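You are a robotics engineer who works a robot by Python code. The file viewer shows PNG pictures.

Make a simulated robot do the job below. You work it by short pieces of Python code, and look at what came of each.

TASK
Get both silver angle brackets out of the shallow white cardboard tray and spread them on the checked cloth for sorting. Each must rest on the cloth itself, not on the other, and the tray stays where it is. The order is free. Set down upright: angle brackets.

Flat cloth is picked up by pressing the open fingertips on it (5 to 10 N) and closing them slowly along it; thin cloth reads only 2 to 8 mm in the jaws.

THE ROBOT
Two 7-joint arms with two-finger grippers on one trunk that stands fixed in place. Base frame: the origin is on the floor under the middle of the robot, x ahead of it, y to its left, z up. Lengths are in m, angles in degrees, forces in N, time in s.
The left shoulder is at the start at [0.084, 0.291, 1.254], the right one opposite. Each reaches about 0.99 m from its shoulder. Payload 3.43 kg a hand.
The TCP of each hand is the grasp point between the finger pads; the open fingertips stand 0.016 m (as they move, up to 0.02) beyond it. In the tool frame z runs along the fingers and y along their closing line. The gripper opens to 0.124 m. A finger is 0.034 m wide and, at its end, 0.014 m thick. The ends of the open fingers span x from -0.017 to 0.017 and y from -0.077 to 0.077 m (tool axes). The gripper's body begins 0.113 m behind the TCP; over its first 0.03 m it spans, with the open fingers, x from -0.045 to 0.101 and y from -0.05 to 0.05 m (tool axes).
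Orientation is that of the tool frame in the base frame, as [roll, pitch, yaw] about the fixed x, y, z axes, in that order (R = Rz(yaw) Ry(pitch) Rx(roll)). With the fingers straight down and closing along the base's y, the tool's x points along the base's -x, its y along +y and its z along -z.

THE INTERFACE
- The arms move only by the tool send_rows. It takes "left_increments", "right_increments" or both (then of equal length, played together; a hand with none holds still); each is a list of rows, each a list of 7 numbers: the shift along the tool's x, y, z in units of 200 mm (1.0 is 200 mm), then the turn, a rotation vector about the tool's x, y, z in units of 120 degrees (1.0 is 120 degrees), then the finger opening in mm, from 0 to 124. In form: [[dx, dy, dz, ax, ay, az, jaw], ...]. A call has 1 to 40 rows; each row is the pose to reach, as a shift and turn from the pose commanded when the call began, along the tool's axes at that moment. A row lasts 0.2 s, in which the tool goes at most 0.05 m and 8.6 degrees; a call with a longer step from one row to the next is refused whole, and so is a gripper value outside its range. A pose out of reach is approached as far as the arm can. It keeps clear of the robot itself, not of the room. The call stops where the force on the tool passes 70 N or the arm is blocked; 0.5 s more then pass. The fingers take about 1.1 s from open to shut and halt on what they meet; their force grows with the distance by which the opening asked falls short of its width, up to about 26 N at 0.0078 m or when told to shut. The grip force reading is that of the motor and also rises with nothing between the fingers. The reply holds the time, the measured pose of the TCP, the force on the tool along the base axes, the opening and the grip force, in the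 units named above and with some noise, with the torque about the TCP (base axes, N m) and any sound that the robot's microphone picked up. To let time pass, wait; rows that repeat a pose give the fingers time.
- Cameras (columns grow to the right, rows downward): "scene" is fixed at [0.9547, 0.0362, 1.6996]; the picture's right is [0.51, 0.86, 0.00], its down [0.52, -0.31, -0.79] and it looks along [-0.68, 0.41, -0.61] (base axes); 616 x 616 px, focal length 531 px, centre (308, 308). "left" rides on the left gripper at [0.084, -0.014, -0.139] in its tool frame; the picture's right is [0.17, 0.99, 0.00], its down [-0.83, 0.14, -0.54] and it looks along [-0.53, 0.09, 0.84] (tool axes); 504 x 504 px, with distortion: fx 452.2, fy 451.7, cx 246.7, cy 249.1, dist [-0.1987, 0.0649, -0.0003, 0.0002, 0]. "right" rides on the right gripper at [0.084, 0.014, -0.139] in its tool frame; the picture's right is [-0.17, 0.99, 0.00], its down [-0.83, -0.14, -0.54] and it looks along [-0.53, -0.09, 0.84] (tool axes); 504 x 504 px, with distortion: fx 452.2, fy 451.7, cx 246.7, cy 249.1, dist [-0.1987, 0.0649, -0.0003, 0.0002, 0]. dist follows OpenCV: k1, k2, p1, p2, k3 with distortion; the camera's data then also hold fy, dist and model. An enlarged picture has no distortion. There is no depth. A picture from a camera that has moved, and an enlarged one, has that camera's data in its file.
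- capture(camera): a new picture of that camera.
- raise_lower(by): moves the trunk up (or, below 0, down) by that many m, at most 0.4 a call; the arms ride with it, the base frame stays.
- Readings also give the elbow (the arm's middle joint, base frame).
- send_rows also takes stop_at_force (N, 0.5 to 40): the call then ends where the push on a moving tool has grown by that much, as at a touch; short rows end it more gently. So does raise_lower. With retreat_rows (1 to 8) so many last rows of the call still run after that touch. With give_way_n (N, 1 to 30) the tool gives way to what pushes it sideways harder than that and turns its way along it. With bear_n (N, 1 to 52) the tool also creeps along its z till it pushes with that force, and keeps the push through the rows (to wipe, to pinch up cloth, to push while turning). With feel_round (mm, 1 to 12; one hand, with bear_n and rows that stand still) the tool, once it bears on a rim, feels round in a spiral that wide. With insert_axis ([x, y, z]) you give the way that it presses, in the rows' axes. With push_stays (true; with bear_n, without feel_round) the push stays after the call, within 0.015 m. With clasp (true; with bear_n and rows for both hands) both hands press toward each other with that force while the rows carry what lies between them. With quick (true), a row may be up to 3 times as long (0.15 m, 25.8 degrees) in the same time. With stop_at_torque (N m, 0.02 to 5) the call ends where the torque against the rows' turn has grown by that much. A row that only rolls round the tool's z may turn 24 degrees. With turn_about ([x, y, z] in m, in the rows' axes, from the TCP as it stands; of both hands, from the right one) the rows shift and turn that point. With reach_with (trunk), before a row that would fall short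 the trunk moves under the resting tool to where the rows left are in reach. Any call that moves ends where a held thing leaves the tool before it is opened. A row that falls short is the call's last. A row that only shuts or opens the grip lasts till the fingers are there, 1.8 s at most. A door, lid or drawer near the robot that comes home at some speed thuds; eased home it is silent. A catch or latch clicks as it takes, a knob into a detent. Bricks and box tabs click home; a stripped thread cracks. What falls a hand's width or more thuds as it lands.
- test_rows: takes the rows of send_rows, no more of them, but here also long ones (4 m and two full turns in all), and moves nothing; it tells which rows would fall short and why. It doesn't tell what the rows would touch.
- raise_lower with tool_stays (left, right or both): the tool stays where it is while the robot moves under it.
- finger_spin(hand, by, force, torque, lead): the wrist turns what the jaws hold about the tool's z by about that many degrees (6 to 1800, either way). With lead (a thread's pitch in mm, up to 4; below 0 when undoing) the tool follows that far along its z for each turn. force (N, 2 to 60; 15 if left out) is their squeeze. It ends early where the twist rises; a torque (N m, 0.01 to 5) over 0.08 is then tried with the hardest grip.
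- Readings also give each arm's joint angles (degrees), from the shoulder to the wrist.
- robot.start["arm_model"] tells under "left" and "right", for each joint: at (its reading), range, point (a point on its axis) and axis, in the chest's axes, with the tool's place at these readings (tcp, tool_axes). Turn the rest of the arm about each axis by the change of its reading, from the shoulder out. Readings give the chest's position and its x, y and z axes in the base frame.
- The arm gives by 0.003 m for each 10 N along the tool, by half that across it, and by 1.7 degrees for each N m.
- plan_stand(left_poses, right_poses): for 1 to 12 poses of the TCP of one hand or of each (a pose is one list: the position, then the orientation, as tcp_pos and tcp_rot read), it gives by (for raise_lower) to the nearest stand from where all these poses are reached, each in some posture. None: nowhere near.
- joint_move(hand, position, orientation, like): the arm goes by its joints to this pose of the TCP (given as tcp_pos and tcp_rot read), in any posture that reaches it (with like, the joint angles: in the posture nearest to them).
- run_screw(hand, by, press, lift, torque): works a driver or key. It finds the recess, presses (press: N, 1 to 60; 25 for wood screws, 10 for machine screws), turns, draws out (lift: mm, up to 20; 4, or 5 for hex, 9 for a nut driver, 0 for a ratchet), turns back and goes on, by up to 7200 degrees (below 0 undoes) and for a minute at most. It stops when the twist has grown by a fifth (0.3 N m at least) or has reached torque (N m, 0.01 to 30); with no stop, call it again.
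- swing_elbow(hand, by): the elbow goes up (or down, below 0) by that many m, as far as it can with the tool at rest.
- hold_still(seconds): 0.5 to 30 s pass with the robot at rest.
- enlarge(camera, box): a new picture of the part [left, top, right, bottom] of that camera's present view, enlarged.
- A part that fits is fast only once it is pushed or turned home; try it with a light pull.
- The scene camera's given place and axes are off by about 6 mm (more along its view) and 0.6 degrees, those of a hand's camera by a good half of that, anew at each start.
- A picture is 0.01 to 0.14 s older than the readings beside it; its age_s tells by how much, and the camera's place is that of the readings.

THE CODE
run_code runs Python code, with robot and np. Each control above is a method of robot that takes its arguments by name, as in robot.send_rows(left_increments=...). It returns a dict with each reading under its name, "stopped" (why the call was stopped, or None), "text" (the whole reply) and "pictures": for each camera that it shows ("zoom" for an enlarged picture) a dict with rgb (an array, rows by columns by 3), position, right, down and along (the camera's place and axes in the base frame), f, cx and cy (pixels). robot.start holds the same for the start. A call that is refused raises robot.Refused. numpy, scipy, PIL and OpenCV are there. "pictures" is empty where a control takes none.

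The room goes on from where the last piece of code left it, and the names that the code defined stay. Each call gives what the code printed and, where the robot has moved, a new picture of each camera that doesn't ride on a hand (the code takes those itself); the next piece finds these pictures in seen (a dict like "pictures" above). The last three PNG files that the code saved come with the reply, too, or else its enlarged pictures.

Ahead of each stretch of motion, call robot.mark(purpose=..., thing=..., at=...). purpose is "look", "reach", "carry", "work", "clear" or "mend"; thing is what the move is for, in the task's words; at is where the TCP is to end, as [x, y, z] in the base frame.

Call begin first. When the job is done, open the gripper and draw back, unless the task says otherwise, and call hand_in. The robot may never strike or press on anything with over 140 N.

Request:
begin()

```text
The code runs in /workdir/runs/start0.
time_s: 0.0
left_tcp_pos: [0.3421, 0.4826, 1.2279]
left_tcp_rot: [180.0, -0.1, -180.0]
left_force: [0.7, 1.2, 0.7]
left_moment: [0.01, -0.01, 0.01]
left_opening: 0.1238
left_grasp_force: 0.0
left_joint angles: [42.0, 133.4, 12.7, 124.4, -82.3, 49.0, 128.3]
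left_elbow: [0.0591, 0.5663, 1.5223]
right_tcp_pos: [0.4338, 0.003, 1.2197]
right_tcp_rot: [-180.0, 0.1, 179.9]
right_force: [-0.3, -0.3, 0.7]
right_moment: [0.0, 0.02, -0.06]
right_opening: 0.1242
right_grasp_force: 0.1
right_joint angles: [169.2, 2.8, -98.3, 98.4, -75.7, 47.4, -171.9]
right_elbow: [0.3413, -0.281, 1.5406]
trunk travel left (down, up): [-0.411, 0.18]
chest position: [0.0676, -0.0004, 1.2638]
chest axes: [[0.864, 0.0, -0.5035], [0.0, 1.0, 0.0], [0.5035, 0.0, 0.864]]
at 0 s; pictures: scene
```

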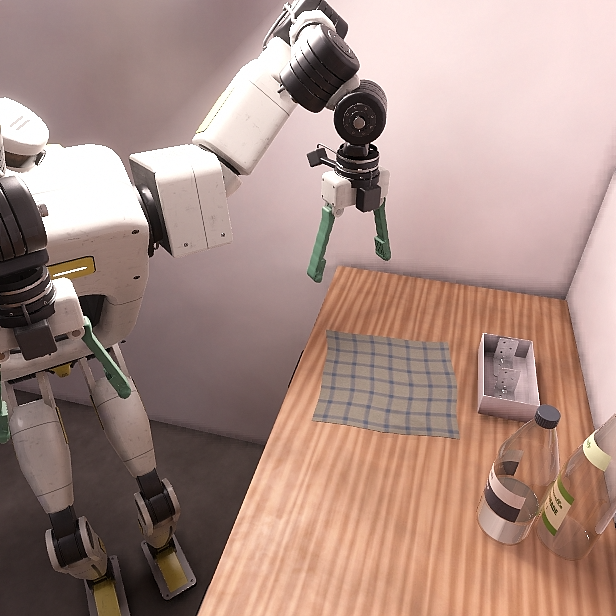

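```python
from PIL import Image
import json
print({k:v for k,v in robot.start.items() if k not in ('pictures',)})
sc=robot.start['pictures']['scene']
print({k:v for k,v in sc.items() if k!='rgb'})
r=robot.enlarge(camera='scene',box=[450,315,570,435])
z=r['pictures']['zoom'];print({k:v for k,v in z.items() if k!='rgb'}, z['rgb'].shape)
Image.fromarray(z['rgb']).save('z0.png'); z0=z
L0=robot.capture(camera='left')['pictures']['left']
R0=robot.capture(camera='right')['pictures']['right']
Image.fromarray(L0['rgb']).save('L0.png')
Image.fromarray(R0['rgb']).save('R0.png')
print({k:v for k,v in L0.items() if k!='rgb'})
print({k:v for k,v in R0.items() if k!='rgb'})
```

```text
{'stopped': None, 'text': 'time_s: 0.0\nleft_tcp_pos: [0.3421, 0.4826, 1.2279]\nleft_tcp_rot: [180.0, -0.1, -180.0]\nleft_force: [0.7, 1.2, 0.7]\nleft_moment: [0.01, -0.01, 0.01]\nleft_opening: 0.1238\nleft_grasp_force: 0.0\nleft_joint angles: [42.0, 133.4, 12.7, 124.4, -82.3, 49.0, 128.3]\nleft_elbow: [0.0591, 0.5663, 1.5223]\nright_tcp_pos: [0.4338, 0.003, 1.2197]\nright_tcp_rot: [-180.0, 0.1, 179.9]\nright_force: [-0.3, -0.3, 0.7]\nright_moment: [0.0, 0.02, -0.06]\nright_opening: 0.1242\nright_grasp_force: 0.1\nright_joint angles: [169.2, 2.8, -98.3, 98.4, -75.7, 47.4, -171.9]\nright_elbow: [0.3413, -0.281, 1.5406]\ntrunk travel left (down, up): [-0.411, 0.18]\nchest position: [0.0676, -0.0004, 1.2638]\nchest axes: [[0.864, 0.0, -0.5035], [0.0, 1.0, 0.0], [0.5035, 0.0, 0.864]]', 'time_s': 0.0, 'left_tcp_pos': [0.3421, 0.4826, 1.2279], 'left_tcp_rot': [180.0, -0.1, -180.0], 'left_force': [0.7, 1.2, 0.7], 'left_moment': [0.01, -0.01, 0.01], 'left_opening': 0.1238, 'left_grasp_force': 0.0, 'left_joint angles': [42.0, 133.4, 12.7, 124.4, -82.3, 49.0, 128.3], 'left_elbow': [0.0591, 0.5663, 1.5223], 'right_tcp_pos':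 [0.4338, 0.003, 1.2197], 'right_tcp_rot': [-180.0, 0.1, 179.9], 'right_force': [-0.3, -0.3, 0.7], 'right_moment': [0.0, 0.02, -0.06], 'right_opening': 0.1242, 'right_grasp_force': 0.1, 'right_joint angles': [169.2, 2.8, -98.3, 98.4, -75.7, 47.4, -171.9], 'right_elbow': [0.3413, -0.281, 1.5406], 'trunk travel left (down, up)': [-0.411, 0.18], 'chest position': [0.0676, -0.0004, 1.2638], 'chest axes': [[0.864, 0.0, -0.5035], [0.0, 1.0, 0.0], [0.5035, 0.0, 0.864]], 'arm_model': {'left': {'at': [41.98, 133.37, 12.65, 124.43, -82.3, 49.04, 128.31], 'range': [[-66.0, 170.0], [-23.0, 147.0], [-147.0, 147.0], [2.0, 144.0], [-84.0, 84.0], [-115.0, 115.0], [-172.0, 172.0]], 'point': [[0.02, 0.216, 0.0], [0.02, 0.291, 0.0], [-0.033, 0.3749, 0.0589], [-0.1369, 0.5658, 0.2212], [0.074, 0.4353, 0.3442], [0.1329, 0.4828, 0.3176], [0.1606, 0.4828, 0.2701]], 'axis': [[0.0, -1.0, 0.0], [0.7434, 0.0, 0.6688], [0.4593, -0.7269, -0.5106], [0.6372, 0.6701, -0.3808], [0.0289, -0.5145, -0.857], [-0.6778, 0.62, -0.3951], [-0.5035, 0.0002, 0.864]], 'slides': [False, False, False, False, False, False, False], 'tcp': [0.2563, 0.4828, 0.106], 'tool_axes': [[-0.864, 0.0, -0.5035], [0.0001, 1.0, -0.0002], [0.5035, -0.0002, -0.864]]}, 'right': {'at': [169.2, 2.82, -98.33, 98.41, -75.69, 47.42, -171.9], 'range': [[-66.0, 170.0], [-23.0, 147.0], [-147.0, 147.0], [2.0, 144.0], [-84.0, 84.0], [-115.0, 115.0], [-172.0, 172.0]], 'point': [[0.02, -0.2161, 0.0], [0.02, -0.291, 0.0], [0.0416, -0.2967, 0.1133], [0.0969, -0.2782, 0.3782], [0.1372, -0.0043, 0.3756], [0.2151, 0.0039, 0.3582], [0.2428, 0.0039, 0.3107]], 'axis': [[0.0, -1.0, 0.0], [0.9823, 0.0, -0.1873], [0.1871, -0.0492, 0.9811], [-0.9706, 0.1447, 0.1924], [0.2073, 0.0958, 0.9736], [-0.1212, 0.99, -0.0717], [0.5043, -0.0008, -0.8636]], 'slides': [False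, False, False, False, False, False, False], 'tcp': [0.3386, 0.0038, 0.1467], 'tool_axes': [[-0.8636, 0.0001, -0.5043], [0.0004, 1.0, -0.0006], [0.5043, -0.0008, -0.8636]]}}}
{'position': array([0.9547, 0.0362, 1.6996]), 'right': array([0.5142, 0.8577, 0.    ]), 'down': array([ 0.524 , -0.3142, -0.7916]), 'along': array([-0.6789,  0.4071, -0.611 ]), 'f': 531.1, 'cx': 308.0, 'cy': 308.0, 'age_s': 0.098}
{'position': array([0.9547, 0.0362, 1.6996]), 'right': array([0.5142, 0.8577, 0.    ]), 'down': array([ 0.524 , -0.3142, -0.7916]), 'along': array([-0.6789,  0.4071, -0.611 ]), 'f': 2726.4, 'cx': -728.9, 'cy': -35.9, 'age_s': 0.098} (616, 616, 3)
{'position': array([0.2589, 0.4694, 1.3648]), 'right': array([-1.654e-01,  9.862e-01, -9.000e-04]), 'down': array([0.8305, 0.1397, 0.5392]), 'along': array([ 0.5318,  0.0884, -0.8422]), 'f': 452.2, 'cx': 246.7, 'cy': 249.1, 'fy': 451.7, 'dist': array([-0.1987,  0.0649, -0.0003,  0.0002,  0.    ]), 'model': 'radial', 'age_s': 0.108}
{'position': array([0.3504, 0.0165, 1.3581]), 'right': array([ 1.666e-01,  9.861e-01, -7.000e-04]), 'down': array([ 0.8296, -0.1398,  0.5405]), 'along': array([ 0.5328, -0.0906, -0.8413]), 'f': 452.2, 'cx': 246.7, 'cy': 249.1, 'fy': 451.7, 'dist': array([-0.1987,  0.0649, -0.0003,  0.0002,  0.    ]), 'model': 'radial', 'age_s': 0.107}
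at 0 s; pictures: z0.png, L0.png, R0.png
```

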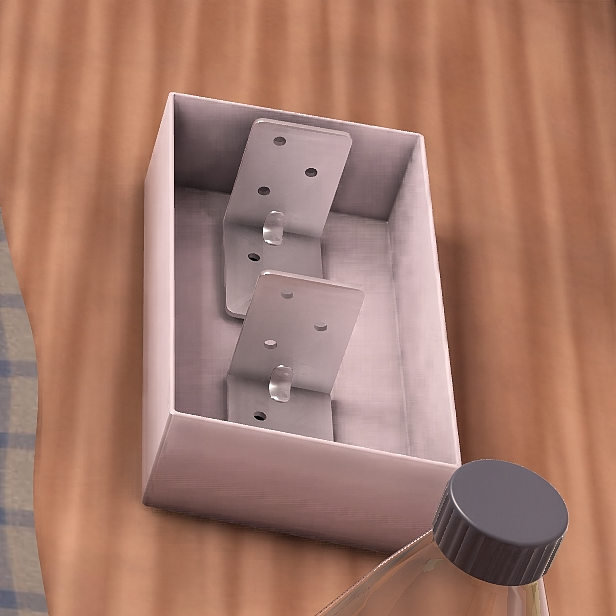

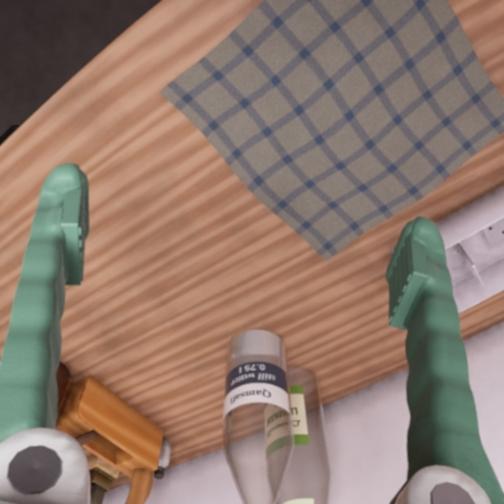

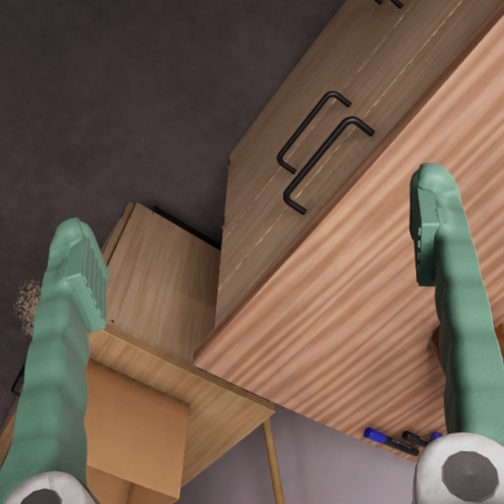

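```python
import cv2
from scipy.spatial.transform import Rotation as Rot
def ray(p,uv):
    uv=np.array(uv,float)
    if 'dist' in p:
        K=np.array([[p['f'],0,p['cx']],[0,p['fy'],p['cy']],[0,0,1]])
        x,y=cv2.undistortPointsIter(uv.reshape(1,1,2),K,np.array(p['dist']),None,None,(3,50,1e-9)).ravel()
    else:
        x,y=(uv[0]-p['cx'])/p['f'],(uv[1]-p['cy'])/p.get('fy',p['f'])
    d=p['along']+x*p['right']+y*p['down']
    return np.array(p['position']),d/np.linalg.norm(d)
def onz(p,uv,z):
    o,d=ray(p,uv);return o+d*(z-o[2])/d[2]
def tri(*obs):
    A=np.zeros((3,3));b=np.zeros(3);rs=[ray(p,uv) for p,uv in obs]
    for o,d in rs:
        M=np.eye(3)-np.outer(d,d);A+=M;b+=M@o
    X=np.linalg.solve(A,b)
    return X,[np.linalg.norm(np.cross(X-o,d)) for o,d in rs]
def proj(p,X):
    X=np.atleast_2d(np.array(X,float))-p['position']
    c=np.stack([X@p['right'],X@p['down'],X@p['along']],1)
    K=np.array([[p['f'],0,p['cx']],[0,p.get('fy',p['f']),p['cy']],[0,0,1]])
    return cv2.projectPoints(c,np.zeros(3),np.zeros(3),K,np.array(p.get('dist',np.zeros(5)),float))[0].reshape(-1,2)
np.set_printoptions(precision=4,suppress=True)
print(tri((sc,(313,420)),(L0,(162,92))))
print(tri((sc,(458,438)),(L0,(328,259))))
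zl=robot.enlarge(camera='left',box=[384,190,504,310])['pictures']['zoom']
Image.fromarray(zl['rgb']).save('zl.png')
zc=robot.enlarge(camera='scene',box=[295,300,475,480])['pictures']['zoom']
Image.fromarray(zc['rgb']).save('zc.png')
zb=robot.enlarge(camera='scene',box=[436,390,616,570])['pictures']['zoom']
Image.fromarray(zb['rgb']).save('zb.png')
```

```text
(array([0.3766, 0.398 , 0.8992]), [np.float64(0.003333797678460948), np.float64(0.003333797678460805)])
(array([0.5497, 0.6159, 0.8949]), [np.float64(0.006275833712980841), np.float64(0.006275833712981118)])
at 0 s; pictures: zl.png, zc.png, zb.png
```

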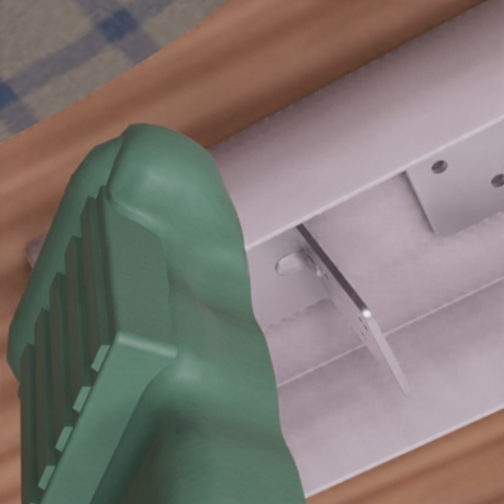

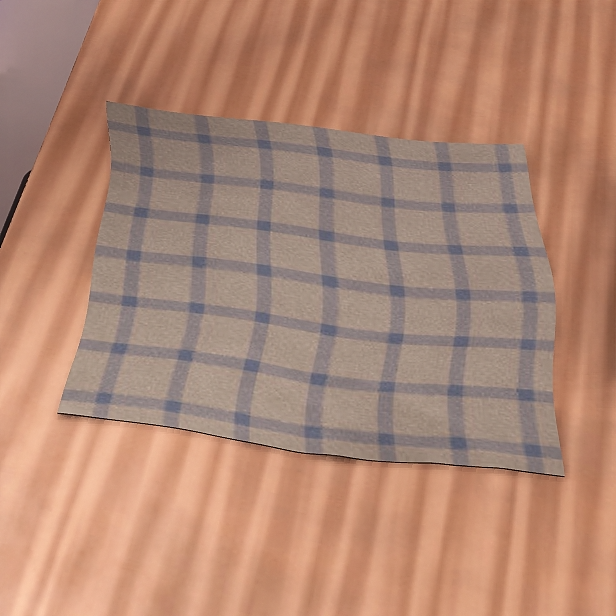

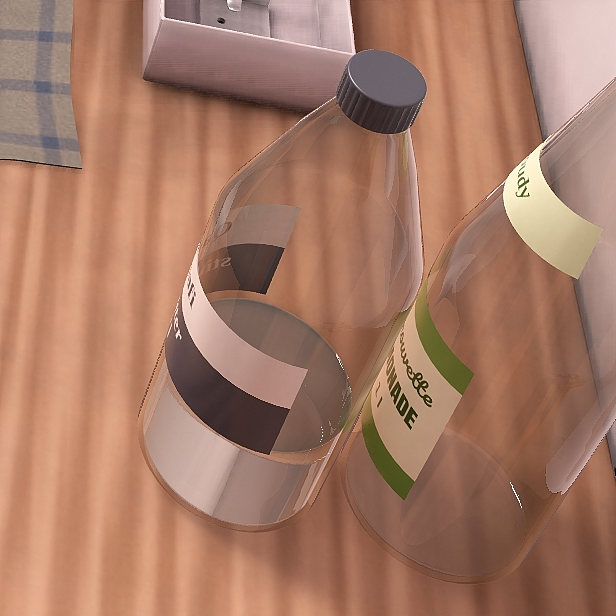

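```python
zt=0.897
print('cloth',[onz(sc,uv,zt) for uv in [(327,331),(449,342),(458,438),(313,420)]])
print('tray bottom near-left',onz(z0,(143,504),zt))
b=onz(z0,(143,504),zt)
for h in [0.04,0.045,0.05,0.055,0.06]:
    print(h,proj(z0,b+[0,0,h]))
H=0.05
print('rim',[onz(z0,uv,zt+H) for uv in [(172,411),(172,93),(422,134),(459,466)]])
print('floor far',[onz(z0,uv,zt+0.002) for uv in [(175,187),(388,222)]])
print('brk1 fold',[onz(z0,uv,zt+0.004) for uv in [(227,375),(331,394)]])
print('brk2 fold',[onz(z0,uv,zt+0.004) for uv in [(224,221),(322,238)]], onz(z0,(226,314),zt+0.004))
for nm,uv in [('1',(227,375)),('1r',(331,394)),('2',(224,221))]:
  b=onz(z0,uv,zt+0.004)
  print(nm,[proj(z0,b+[0,0,h]) for h in [0.05,0.055,0.06,0.065]])
print(tri((z0,(261,271)),(zl,(367,314))))
print(tri((z0,(364,291)),(zl,(408,392))))
print('bottle',onz(sc,(503,522),zt),onz(sc,(567,538),zt))
b=onz(sc,(503,522),zt);print([proj(sc,b+[0,0,h]) for h in [0.2,0.22,0.24,0.26]])
print('wall',[onz(sc,uv,zt) for uv in [(338,266),(567,298),(600,430),(200,612)]])
```

```text
cloth [array([0.1614, 0.5638, 0.897 ]), array([0.3375, 0.7818, 0.897 ]), array([0.5504, 0.6071, 0.897 ]), array([0.3733, 0.3962, 0.897 ])]
tray bottom near-left [0.5254 0.6835 0.897 ]
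0.04 [[164.1262 432.3277]]
0.045 [[166.8065 423.1314]]
0.05 [[169.503  413.8797]]
0.055 [[172.2157 404.5722]]
0.06 [[174.9448 395.2082]]
rim [array([0.5248, 0.6854, 0.947 ]), array([0.3927, 0.8204, 0.947 ]), array([0.4655, 0.8905, 0.947 ]), array([0.5983, 0.7552, 0.947 ])]
floor far [array([0.4031, 0.825 , 0.899 ]), array([0.466 , 0.8868, 0.899 ])]
brk1 fold [array([0.4958, 0.7584, 0.901 ]), array([0.5245, 0.7861, 0.901 ])]
brk2 fold [array([0.4307, 0.8251, 0.901 ]), array([0.4596, 0.8529, 0.901 ])] [0.4711 0.7839 0.901 ]
1 [array([[254.7385, 285.2543]]), array([[257.5737, 275.9987]]), array([[260.4253, 266.6896]]), array([[263.2934, 257.3266]])]
1r [array([[361.9669, 304.0999]]), array([[365.1356, 294.8269]]), array([[368.3228, 285.5   ]]), array([[371.5287, 276.1185]])]
2 [array([[249.9382, 132.7566]]), array([[252.5817, 123.6727]]), array([[255.2395, 114.5396]]), array([[257.9117, 105.3569]])]
(array([0.4934, 0.7688, 0.9563]), [np.float64(0.005313904318143527), np.float64(0.005313904318143243)])
(array([0.5203, 0.7965, 0.9538]), [np.float64(0.004862499962767277), np.float64(0.00486249996276691)])
bottle [0.7139 0.5501 0.897 ] [0.7854 0.6162 0.897 ]
[array([[535.2156, 443.782 ]]), array([[539.0264, 434.519 ]]), array([[542.9671, 424.9401]]), array([[547.0447, 415.0287]])]
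wall [array([-0.057 ,  0.7393,  0.897 ]), array([0.365 , 1.1555, 0.897 ]), array([0.6755, 0.8526, 0.897 ]), array([0.59  , 0.0761, 0.897 ])]
at 0 s; pictures: none, as the robot has not moved
```

```python
zg=robot.enlarge(camera='scene',box=[275,135,425,285])['pictures']['zoom']
Image.fromarray(zg['rgb']).save('zg.png')
zg2=robot.enlarge(camera='scene',box=[0,270,180,450])['pictures']['zoom']
Image.fromarray(zg2['rgb']).save('zg2.png')
zg3=robot.enlarge(camera='left',box=[0,150,160,310])['pictures']['zoom']
Image.fromarray(zg3['rgb']).save('zg3.png')
```

```text
at 0 s; pictures: zg.png, zg2.png, zg3.png
```

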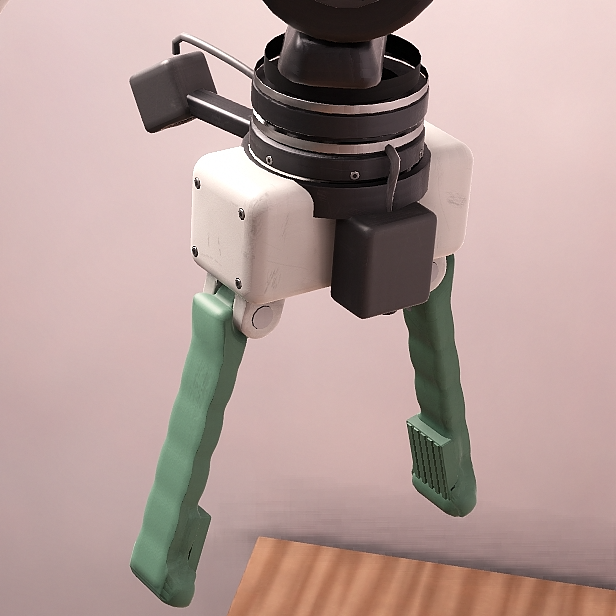

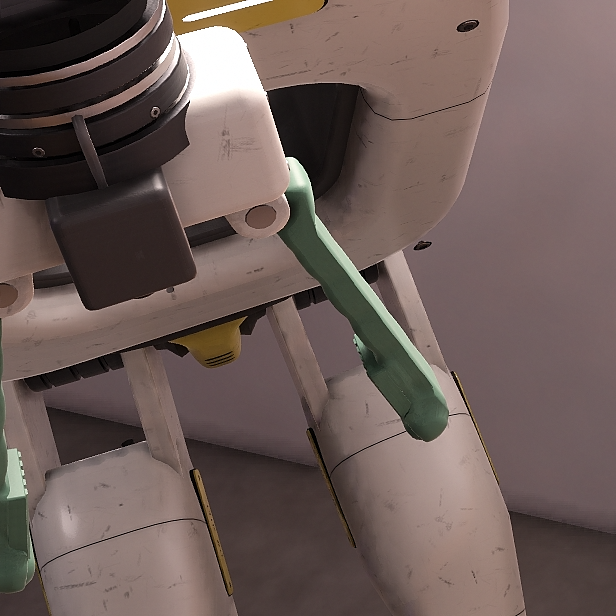

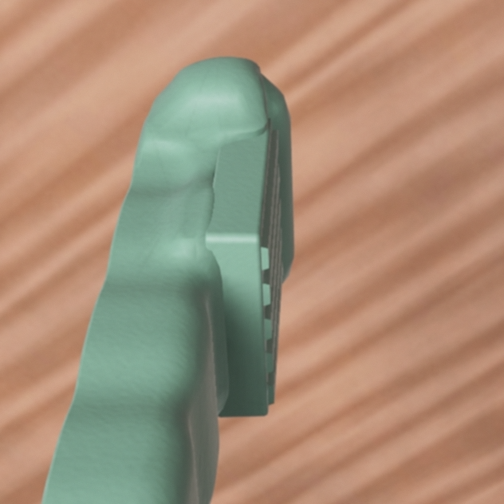

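```python
from scipy.spatial.transform import Slerp
from scipy.interpolate import CubicSpline
def Rdown(a): # fingers down, closing line turned by a deg from +y
    return Rot.from_euler('z',a,degrees=True)*Rot.from_matrix(np.diag([-1.,1,-1]))
cmd={'p':np.array(robot.start['left_tcp_pos']),'R':Rot.from_euler('xyz',robot.start['left_tcp_rot'],degrees=True),'j':124.}
def rows_from(poses,c=None):
    c=c or cmd
    out=[]
    for p,R,j in poses:
        d=c['R'].inv().apply(np.array(p)-c['p'])/0.2
        a=(c['R'].inv()*R).as_rotvec(degrees=True)/120
        out.append([float(x) for x in (*d,*a,j)])
    return out
def bez(P,n=400):
    P=np.array(P,float);t=np.linspace(0,1,n)[:,None,None]
    Q=np.broadcast_to(P,(n,)+P.shape)
    while Q.shape[1]>1: Q=Q[:,:-1]*(1-t)+Q[:,1:]*t
    return Q[:,0]
def path(curve,R1,j1,n,c=None,rw=(0,1),jw=(0,1)):
    c=c or cmd
    s=np.r_[0,np.cumsum(np.linalg.norm(np.diff(curve,axis=0),axis=1))];s/=s[-1]
    sl=Slerp([0,1],Rot.concatenate([c['R'],R1]))
    out=[]
    for k in range(1,n+1):
        t=k/n;q=0.5-0.5*np.cos(np.pi*t)
        p=np.array([np.interp(q,s,curve[:,i]) for i in range(3)])
        qr=np.clip((q-rw[0])/(rw[1]-rw[0]),0,1);qj=np.clip((q-jw[0])/(jw[1]-jw[0]),0,1)
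        out.append((p,sl(qr),c['j']+(j1-c['j'])*qj))
    return out
def show(r):
    print({k:r[k] for k in ['stopped','time_s','left_tcp_pos','left_tcp_rot','left_force','left_moment','left_opening','left_grasp_force','left_joint angles','left_elbow']})
    extra=[l for l in r['text'].split('\n') if not l.startswith(('left_','right_','time_s','chest','trunk'))]
    if extra: print(extra)
def go(poses,**kw):
    r=robot.send_rows(left_increments=rows_from(poses),**kw)
    if r['stopped']:
        cmd.update(p=np.array(r['left_tcp_pos']),R=Rot.from_euler('xyz',r['left_tcp_rot'],degrees=True),j=poses[-1][2])
    else:
        cmd.update(p=np.array(poses[-1][0]),R=poses[-1][1],j=poses[-1][2])
    show(r);return r
h1=np.array([0.508,0.777,1.025])
P1=path(bez([cmd['p'],[0.47,0.71,1.19],h1+[0,0,0.08],h1]),Rdown(44),30,14)
print(robot.test_rows(left_increments=rows_from(P1))['text'])
allp=P1+[(p,Rdown(44),30) for p in [[0.508,0.777,0.945],[0.508,0.777,1.04],[0.40,0.54,1.0],[0.40,0.54,0.945],[0.40,0.54,1.02],[0.445,0.84,1.02],[0.445,0.84,0.945],[0.445,0.84,1.04],[0.3,0.65,1.0],[0.3,0.65,0.945],[0.3,0.65,1.1]]]
print(robot.test_rows(left_increments=rows_from(allp))['text'])
```

```text
every row is in reach
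every row is in reach
at 0 s; pictures: scene
```

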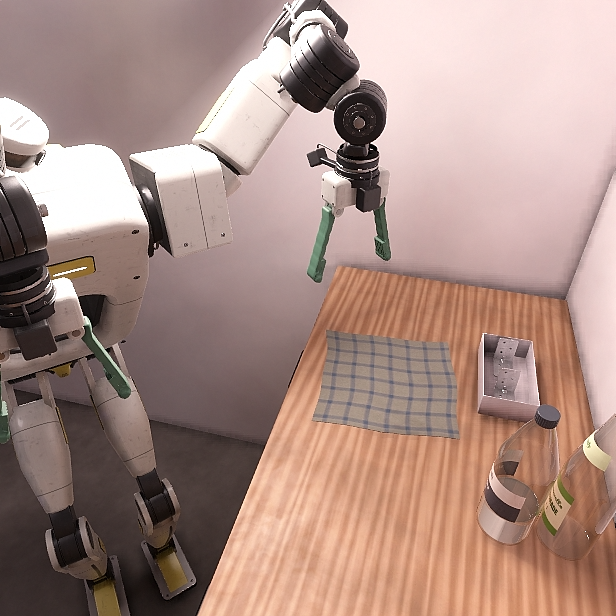

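```python
P1=path(bez([cmd['p'],[0.47,0.71,1.19],h1+[0,0,0.08],h1]),Rdown(44),30,15)
robot.mark(purpose='reach',thing='first silver angle bracket',at=[float(x) for x in h1])
r=go(P1)
L1=robot.capture(camera='left')['pictures']['left']
Image.fromarray(L1['rgb']).resize((1008,1008),Image.BICUBIC).save('L1.png')
z1=robot.enlarge(camera='scene',box=[450,270,600,420])['pictures']['zoom']
Image.fromarray(z1['rgb']).save('z1.png')
```

```text
{'stopped': None, 'time_s': 3.5, 'left_tcp_pos': [0.5063, 0.7783, 1.0227], 'left_tcp_rot': [180.0, -0.1, -135.8], 'left_force': [-0.3, 0.9, 0.6], 'left_moment': [-0.05, 0.02, -0.03], 'left_opening': 0.0305, 'left_grasp_force': 0.1, 'left_joint angles': [-14.3, 127.6, 2.8, 59.5, -58.9, 45.8, 133.6], 'left_elbow': [0.2724, 0.5966, 1.4011]}
["left joints allow a turn about the tool's z of: [360.0, -50.0]"]
at 4 s; pictures: scene, L1.png, z1.png
```

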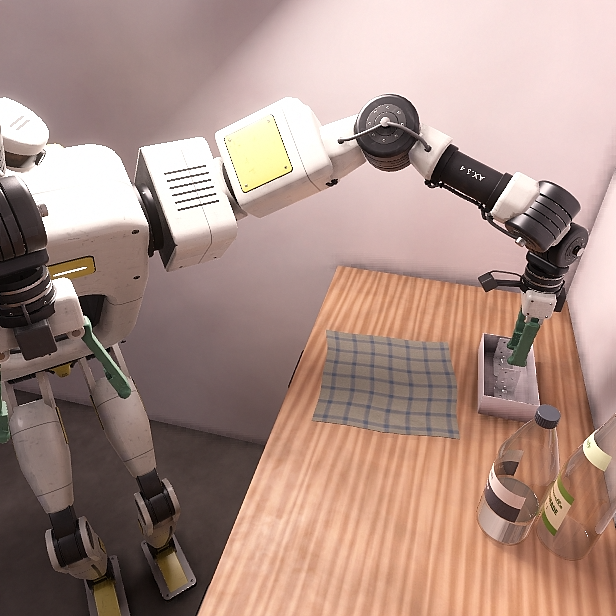

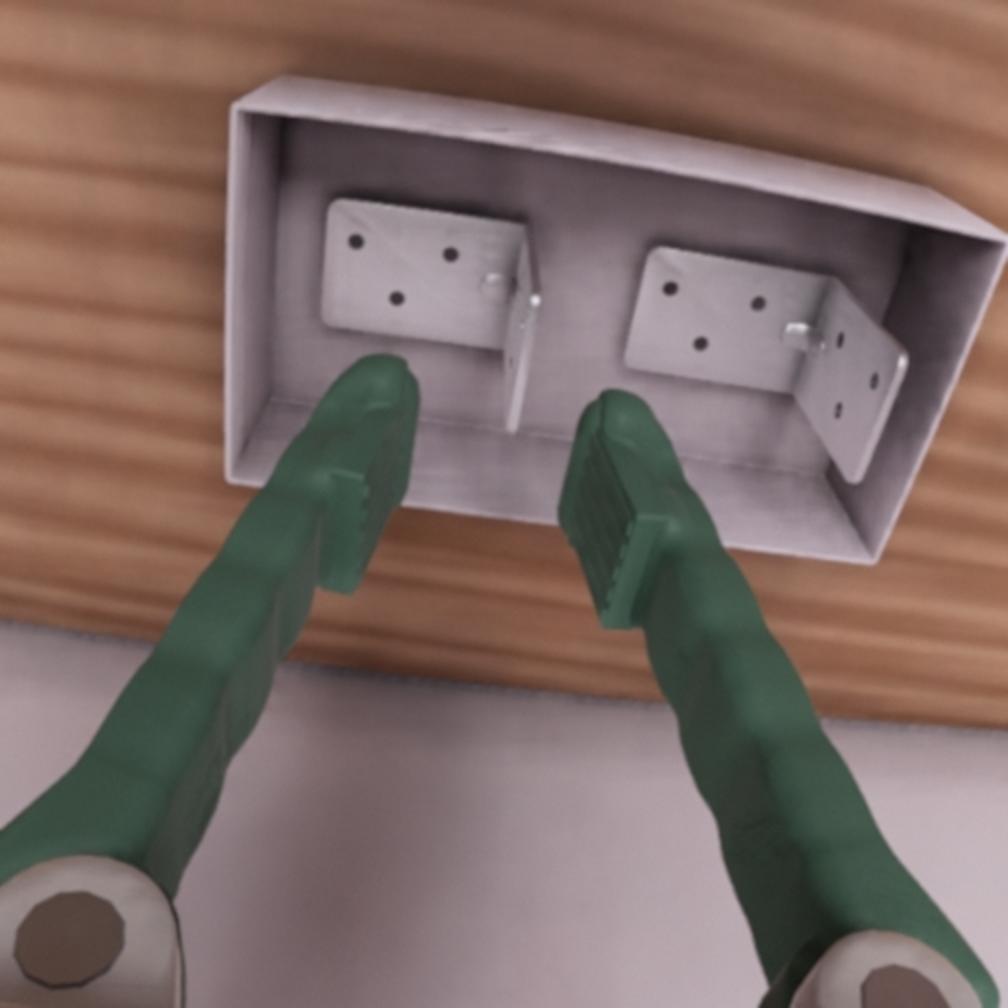

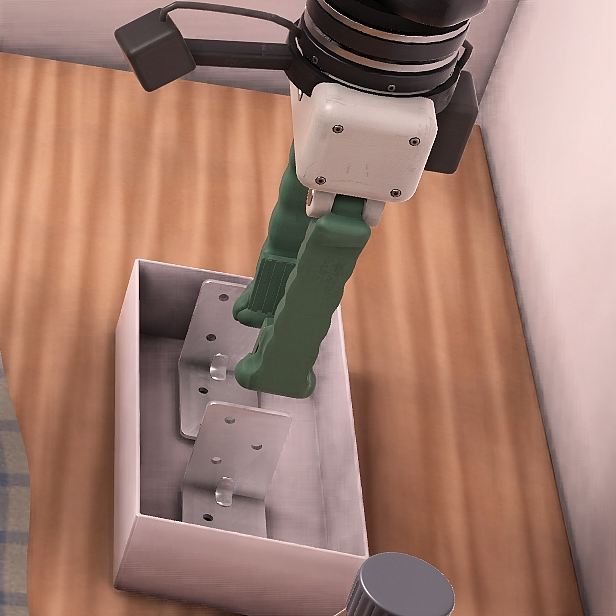

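```python
za=robot.enlarge(camera='left',box=[150,85,290,225])['pictures']['zoom']
zb2=robot.enlarge(camera='left',box=[304,90,504,290])['pictures']['zoom']
Image.fromarray(za['rgb']).resize((1008,1008),Image.BICUBIC).save('za.png')
Image.fromarray(zb2['rgb']).resize((1008,1008),Image.BICUBIC).save('zb2.png')
hh=lambda u,v:((u+0.5)/2-0.5,(v+0.5)/2-0.5)
U=np.array([-np.sin(np.radians(44)),np.cos(np.radians(44)),0]);V=np.array([np.cos(np.radians(44)),np.sin(np.radians(44)),0])
uv=lambda X:np.array([X@U,X@V,X[2]])
for nm,a,b in [('rim NL',(172,411),(234,107)),('rim FL',(172,93),(1006,238)),('rim FR',(422,134),(875,560)),('rim NR',(459,466),(228,480)),
  ('b1 hole',(260,416),(451,254)),('b2 hole',(254,257),(758,303)),('b2 up hole',(279,141),(874,381)),('b2 up hole2',(311,172),(838,411)),('b2 up hole3',(264,190),(840,340)),
  ('b1 top l',(261,271),(536,302)),('b1 top r',(364,290),(512,432)),('b2 top l',(256,118),(906,358)),('b2 top r',(352,134),(856,484))]:
    X,e=tri((z0,a),(L1,hh(*b)));print(nm,X,uv(X),round(e[0],4))
for nm,a,b in [('b1 top l',(367,314),(536,302)),('b1 top r',(408,392),(512,432)),('b2 hole',(439,166),(670,288)),('b2 hole',(499,181),(700,343))]:
    X,e=tri((zl,a),(L1,hh(*b)));print('LL',nm,X,uv(X),round(e[0],4))
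print(uv(np.array(r['left_tcp_pos'])),L1['position'])
```

```text
rim NL [0.5226 0.6954 0.9391] [0.1372 0.859  0.9391] 0.0038
rim FL [0.3784 0.8438 0.9262] [0.3441 0.8583 0.9262] 0.002
rim FR [0.4564 0.9119 0.9343] [0.3389 0.9617 0.9343] 0.0047
rim NR [0.5958 0.7681 0.9397] [0.1386 0.9622 0.9397] 0.0049
b1 hole [0.5146 0.7661 0.8907] [0.1936 0.9023 0.8907] 0.004
b2 hole [0.4453 0.8376 0.8862] [0.2932 0.9022 0.8862] 0.0037
b2 up hole [0.4302 0.854  0.9344] [0.3155 0.9027 0.9344] 0.004
b2 up hole2 [0.4425 0.8644 0.9219] [0.3144 0.9187 0.9219] 0.0044
b2 up hole3 [0.4303 0.8536 0.9061] [0.3151 0.9025 0.9061] 0.0037
b1 top l [0.4918 0.7745 0.9484] [0.2155 0.8917 0.9484] 0.005
b1 top r [0.5187 0.801  0.9481] [0.2159 0.9296 0.9481] 0.0042
b2 top l [0.4206 0.8478 0.9426] [0.3177 0.8915 0.9426] 0.0038
b2 top r [0.4497 0.8727 0.946 ] [0.3153 0.9297 0.946 ] 0.0045
LL b1 top l [0.494  0.7745 0.9586] [0.214  0.8934 0.9586] 0.0011
LL b1 top r [0.5187 0.7991 0.9594] [0.2145 0.9282 0.9594] 0.0011
LL b2 hole [0.4683 0.8117 0.9048] [0.2586 0.9008 0.9048] 0.0008
LL b2 hole [0.4697 0.8317 0.9065] [0.272  0.9156 0.9065] 0.0007
[0.2082 0.9049 1.0227] [0.4571 0.7096 1.161 ]
at 4 s; pictures: za.png, zb2.png
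```

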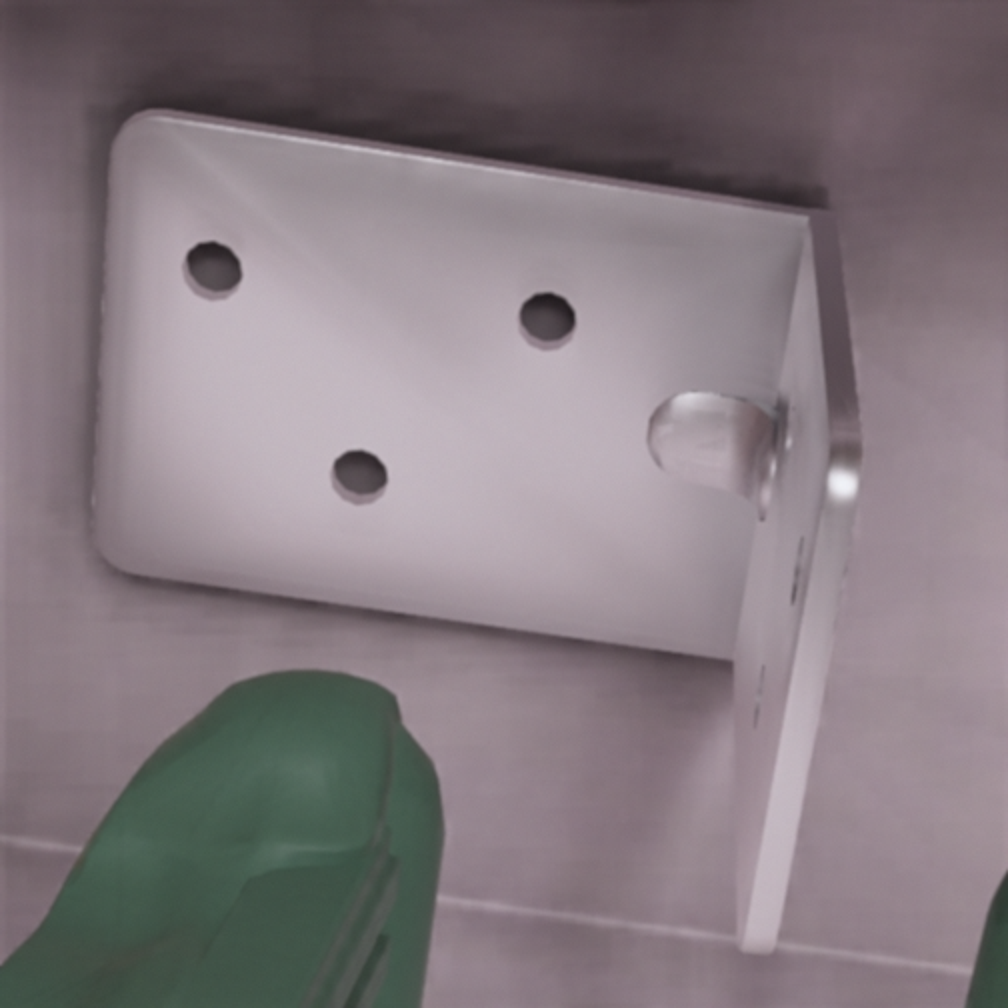

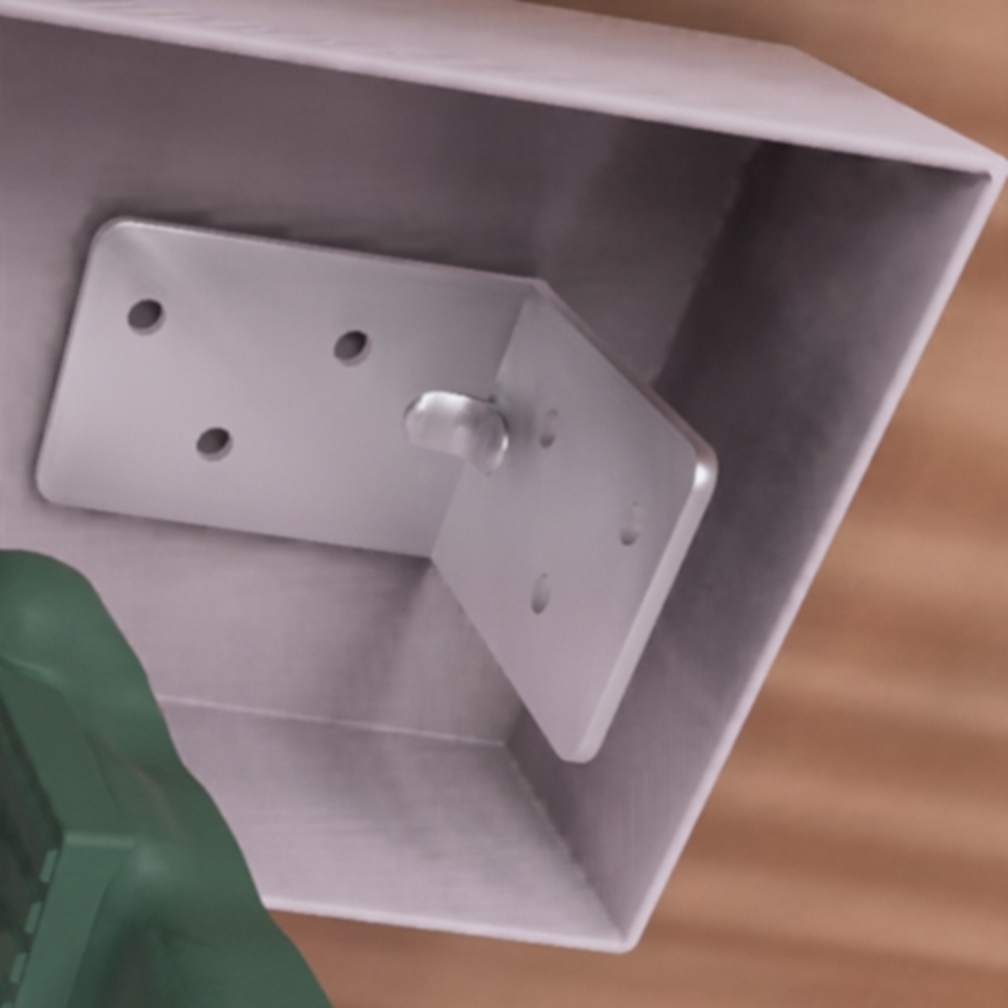

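```python
from scipy.optimize import least_squares
T0=(np.array(robot.start['left_tcp_pos']),Rot.from_euler('xyz',robot.start['left_tcp_rot'],degrees=True))
T1=(np.array(r['left_tcp_pos']),Rot.from_euler('xyz',r['left_tcp_rot'],degrees=True))
def corr(p,dp,dr,T=None):
    q=dict(p)
    if T is not None: dp=T[1].apply(dp);dr=T[1].apply(dr)
    R=Rot.from_rotvec(dr)
    q['position']=p['position']+dp
    for k in('right','down','along'):q[k]=R.apply(np.array(p[k]))
    return q
cams={'sc':(sc,None),'z0':(z0,None),'zc':(zc,None),'z1':(z1,None),'zg':(zg,None),'L0':(L0,T0),'zl':(zl,T0),'L1':(L1,T1),'za':(za,T1),'zb':(zb2,T1)}
obs={
'rNL':[('z0',(172,411)),('L1',hh(234,107))],
'rFL':[('z0',(173,94)),('zb',hh(1000,168))],
'rFR':[('z0',(421,134)),('zb',hh(628,942))],
'rNR':[('z0',(459,466)),('L1',hh(229,479))],
'bNL':[('z0',(143,504)),('L1',hh(284,76))],
'b1h':[('z0',(260,416)),('za',hh(547,320))],
'b2h':[('z0',(254,257)),('zb',hh(351,347))],
'b2ha':[('zl',(439,166)),('zb',hh(145,316))],
'b2hb':[('zl',(499,181)),('zb',hh(214,443))],
'u1':[('z0',(279,141)),('zb',hh(631,523))],
'u2':[('z0',(311,172)),('zb',hh(541,593))],
'u3':[('z0',(264,190)),('zb',hh(548,429))],
'b1l':[('z0',(261,272)),('za',hh(844,478)),('zl',(367,314))],
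'b1r':[('z0',(363,291)),('za',hh(757,948)),('zl',(408,392))],
'b2l':[('z0',(256,120)),('zb',hh(706,468))],
'b2r':[('z0',(351,135)),('zb',hh(578,757))],
'f2l':[('z0',(224,221)),('zb',hh(530,282))],
'f2r':[('z0',(322,238)),('zb',hh(430,554))],
'f1l':[('z0',(227,375)),('za',hh(808,217))],
'c1':[('zc',(58,413)),('L0',(162,92))],
'c2':[('zc',(565,475)),('L0',(328,259))],
}
names=list(obs)
X0=np.array([tri(*[(cams[c][0],p) for c,p in obs[n]])[0] for n in names])
def camset(x): return {k:(corr(p,x[0:3],x[3:6]) if T is None else corr(p,x[6:9],x[9:12],T)) for k,(p,T) in cams.items()}
def res(x):
    C=camset(x);X=dict(zip(names,x[15:].reshape(-1,3)))
    e=[x[0:3]/0.006,x[3:6]/np.radians(0.5),x[6:9]/0.003,x[9:12]/np.radians(0.3)]
    for n in names:
        for c,p in obs[n]:
            e.append((proj(C[c],X[n])[0]-p)/C[c]['f']/(0.0008 if cams[c][1] is None else 0.0025))
    for a,b in [('rNL','rFL'),('rNL','rFR'),('rNL','rNR'),('b1h','b2h'),('b2h','b2ha'),('b2h','b2hb'),('b1l','b1r'),('b1l','b2l'),('b1l','b2r'),('f2l','b2h'),('f2r','b2h'),('f1l','b1h')]:
        e.append([(X[a][2]-X[b][2])/0.0005])
    e.append([(X['c1'][2]-X['bNL'][2]-0.002)/0.002,(X['c2'][2]-X['bNL'][2]-0.002)/0.002])
    e.append((X['bNL']-X['rNL'])[:2]/0.001);e.append((X['u1']-X['u3'])[:2]/0.0005)
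    # pad upper corners, symmetric in the tool frame
    a,b,c=x[12:15]
    for s,p in [((1,-1),(364,476)),((1,1),(637,516)),((-1,-1),(353,592)),((-1,1),(604,627))]:
        e.append((proj(C['L1'],T1[0]+T1[1].apply([s[0]*a,s[1]*b,c]))[0]-hh(*p))/1.5)
    return np.concatenate(e)
sol=least_squares(res,np.r_[np.zeros(12),0.01,0.016,-0.015,X0.ravel()],x_scale=0.001)
print(sol.cost,len(sol.fun),len(sol.x));x=sol.x
print(x[:3],np.degrees(x[3:6]),x[6:9],np.degrees(x[9:12]),x[12:15])
sd=np.sqrt(np.diag(np.linalg.inv(sol.jac.T@sol.jac)))
XX=dict(zip(names,x[15:].reshape(-1,3)))
for i,n in enumerate(names):print(n,XX[n],uv(XX[n]),sd[15+3*i:18+3*i])
xcal=x.copy();CC=camset(x)
```

```text
8.498008217433355 126 78
[ 0.0014  0.0062 -0.0017] [ 0.5731 -0.0989  0.6504] [ 0.0035  0.0014 -0.0004] [0.1792 0.0972 0.054 ] [ 0.0118  0.0219 -0.0182]
rNL [0.5192 0.6961 0.9485] [0.1401 0.857  0.9485] [0.0013 0.0016 0.0033]
rFL [0.3836 0.8315 0.9485] [0.3316 0.8536 0.9485] [0.001  0.0018 0.0034]
rFR [0.4549 0.903  0.9484] [0.3336 0.9545 0.9484] [0.0009 0.0021 0.0034]
rNR [0.5908 0.7679 0.9484] [0.142  0.9585 0.9484] [0.0014 0.0018 0.0033]
bNL [0.5186 0.696  0.8968] [0.1404 0.8565 0.8968] [0.0014 0.0016 0.0035]
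b1h [0.5116 0.7643 0.9032] [0.1944 0.8989 0.9032] [0.0012 0.0017 0.0036]
b2h [0.445  0.8306 0.9032] [0.2884 0.8971 0.9032] [0.001  0.0018 0.0036]
b2ha [0.4649 0.8109 0.9032] [0.2604 0.8977 0.9032] [0.0011 0.0017 0.0036]
b2hb [0.4664 0.8319 0.9032] [0.2745 0.9134 0.9032] [0.0011 0.0018 0.0036]
u1 [0.4308 0.8448 0.9515] [0.3084 0.8967 0.9515] [0.001  0.0021 0.0039]
u2 [0.4419 0.8562 0.9376] [0.3089 0.9127 0.9376] [0.001  0.0024 0.0041]
u3 [0.4309 0.8448 0.9239] [0.3084 0.8968 0.9239] [0.001  0.0021 0.004 ]
b1l [0.4892 0.772  0.9594] [0.2155 0.8882 0.9594] [0.0011 0.0015 0.0035]
b1r [0.5152 0.7979 0.9593] [0.2161 0.9249 0.9593] [0.0011 0.0017 0.0035]
b2l [0.4225 0.8382 0.9594] [0.3094 0.8862 0.9594] [0.001  0.0018 0.0035]
b2r [0.4486 0.8643 0.9594] [0.3101 0.9231 0.9594] [0.0009 0.0019 0.0035]
f2l [0.4224 0.8364 0.9032] [0.3083 0.8848 0.9032] [0.001  0.0018 0.0036]
f2r [0.4504 0.8646 0.9031] [0.3091 0.9245 0.9031] [0.001  0.002  0.0036]
f1l [0.489  0.7701 0.9032] [0.2143 0.8867 0.9032] [0.0012 0.0017 0.0036]
c1 [0.3737 0.4005 0.8995] [0.0285 0.547  0.8995] [0.0023 0.0017 0.0038]
c2 [0.5482 0.621  0.8973] [0.0659 0.8257 0.8973] [0.0018 0.0018 0.0037]
at 4 s; pictures: none, as the robot has not moved
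```

```python
zf=robot.enlarge(camera='left',box=[130,130,370,370])['pictures']['zoom']
Image.fromarray(zf['rgb']).resize((1008,1008),Image.BICUBIC).point(lambda v:min(255,int(v*1.5))).save('zf.png')
zf2=robot.enlarge(camera='scene',box=[485,300,565,380])['pictures']['zoom']
Image.fromarray(zf2['rgb']).save('zf2.png')
def tool_pt(p,uv_,T,xv):
    o,d=ray(corr(p,xcal[6:9],xcal[9:12],T),uv_)
    o=T[1].inv().apply(o-T[0]);d=T[1].inv().apply(d)
    return o+d*(xv-o[0])/d[0]
for nm,p,xv in [('up',(637,516),.0118),('up far',(604,627),-.0118),('low',(598,440),.0118),('tip',(612,391),.012),('Lup',(364,476),.0118),('Ltip',(392,354),.012)]:
    print(nm,tool_pt(L1,hh(*p),T1,xv))
for nm,p,xv in [('up',(268,240),.0118),('up far',(274,405),-.0118),('low',(272,120),.0118),('tip',(235,58),.012)]:
    print('open',nm,tool_pt(zg3,p,T0,xv))
```

```text
up [ 0.0118  0.0218 -0.0184]
up far [-0.0118  0.022  -0.0184]
low [0.0118 0.0176 0.0055]
tip [0.012  0.0227 0.0274]
Lup [ 0.0118 -0.0221 -0.0182]
Ltip [ 0.012  -0.0224  0.0289]
open up [ 0.0118 -0.0522 -0.0179]
open up far [-0.0118 -0.0528 -0.0163]
open low [ 0.0118 -0.0605  0.0101]
open tip [ 0.012  -0.0704  0.0261]
at 4 s; pictures: zf.png, zf2.png
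```

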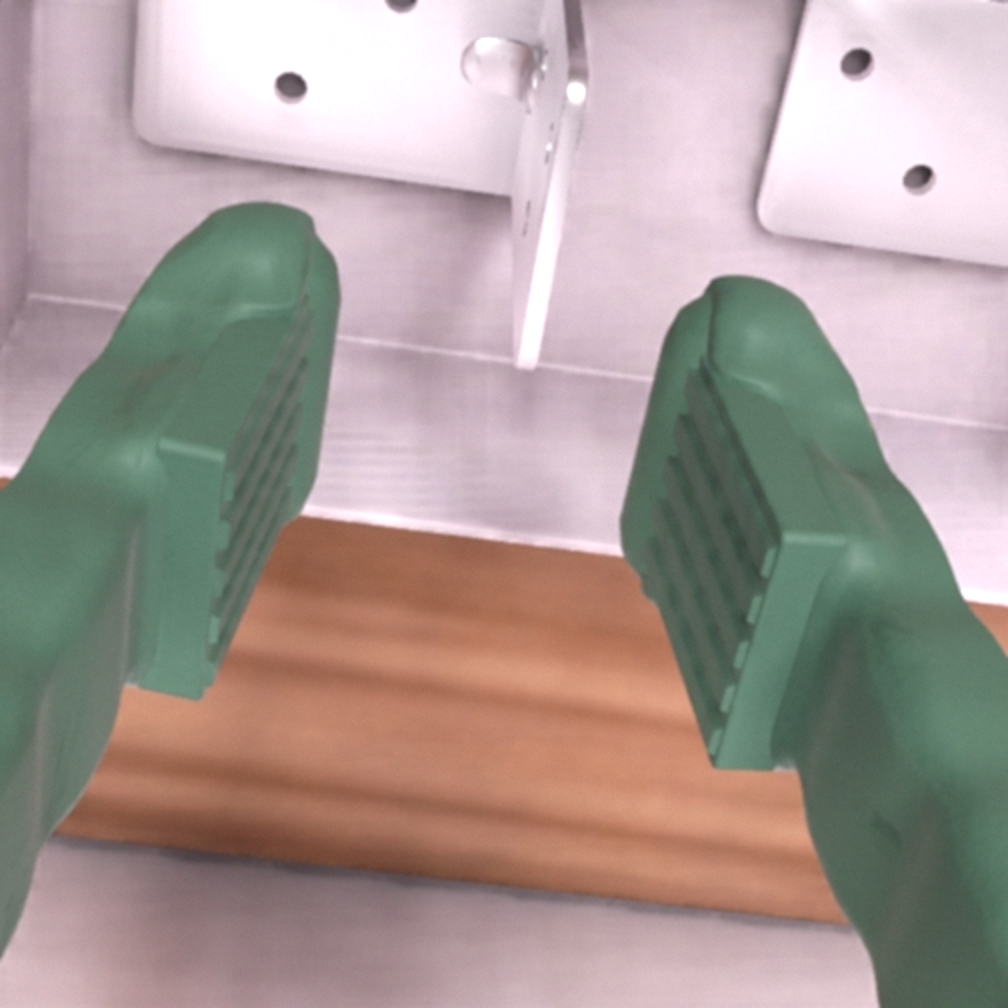

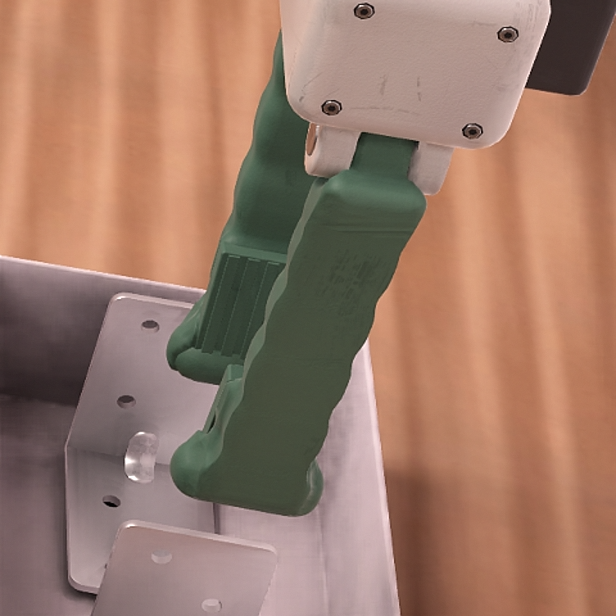

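```python
W=lambda u,v,z:U*u+V*v+np.array([0,0,z])
rr=robot.capture(camera='left');print(rr.get('left_tcp_pos'),rr.get('left_tcp_rot'),rr['pictures']['left']['position'],L1['position'])
cmd['p']=np.array(r['left_tcp_pos'])
g1=W(0.2158,0.9065,0.956)
robot.mark(purpose='reach',thing='first silver angle bracket',at=[float(x) for x in g1])
r=go(path(bez([cmd['p'],g1+[0,0,0.045],g1+[0,0,0.03],g1]),Rdown(43.2),20,6))
L2=robot.capture(camera='left')['pictures']['left']
T2=(np.array(r['left_tcp_pos']),Rot.from_euler('xyz',r['left_tcp_rot'],degrees=True))
print(uv(T2[0]))
Image.fromarray(L2['rgb']).resize((1008,1008),Image.BICUBIC).save('L2.png')
z2=robot.enlarge(camera='scene',box=[455,315,565,425])['pictures']['zoom']
Image.fromarray(z2['rgb']).save('z2.png')
c=corr(L2,xcal[6:9],xcal[9:12],T2)
for n in ['b1l','b1r','b1h','b2ha','b2hb']:print(n,proj(c,XX[n])*2+0.5)
```

```text
None None [0.4571 0.7096 1.161 ] [0.4571 0.7096 1.161 ]
{'stopped': None, 'time_s': 5.2, 'left_tcp_pos': [0.5063, 0.7841, 0.9563], 'left_tcp_rot': [-180.0, -0.2, -137.0], 'left_force': [-0.7, 0.1, 0.6], 'left_moment': [0.0, 0.04, -0.01], 'left_opening': 0.0195, 'left_grasp_force': 0.1, 'left_joint angles': [-22.1, 124.3, 6.7, 59.4, -53.1, 41.9, 135.7], 'left_elbow': [0.2785, 0.6077, 1.3637]}
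["left joints allow a turn about the tool's z of: [360.0, -50.0]"]
[0.2123 0.9089 0.9563]
b1l [[517.1091 412.567 ]]
b1r [[488.5213 583.4671]]
b1h [[412.5788 330.5806]]
b2ha [[694.7635 366.4506]]
b2hb [[733.159  432.9959]]
at 5 s; pictures: scene, L2.png, z2.png
```

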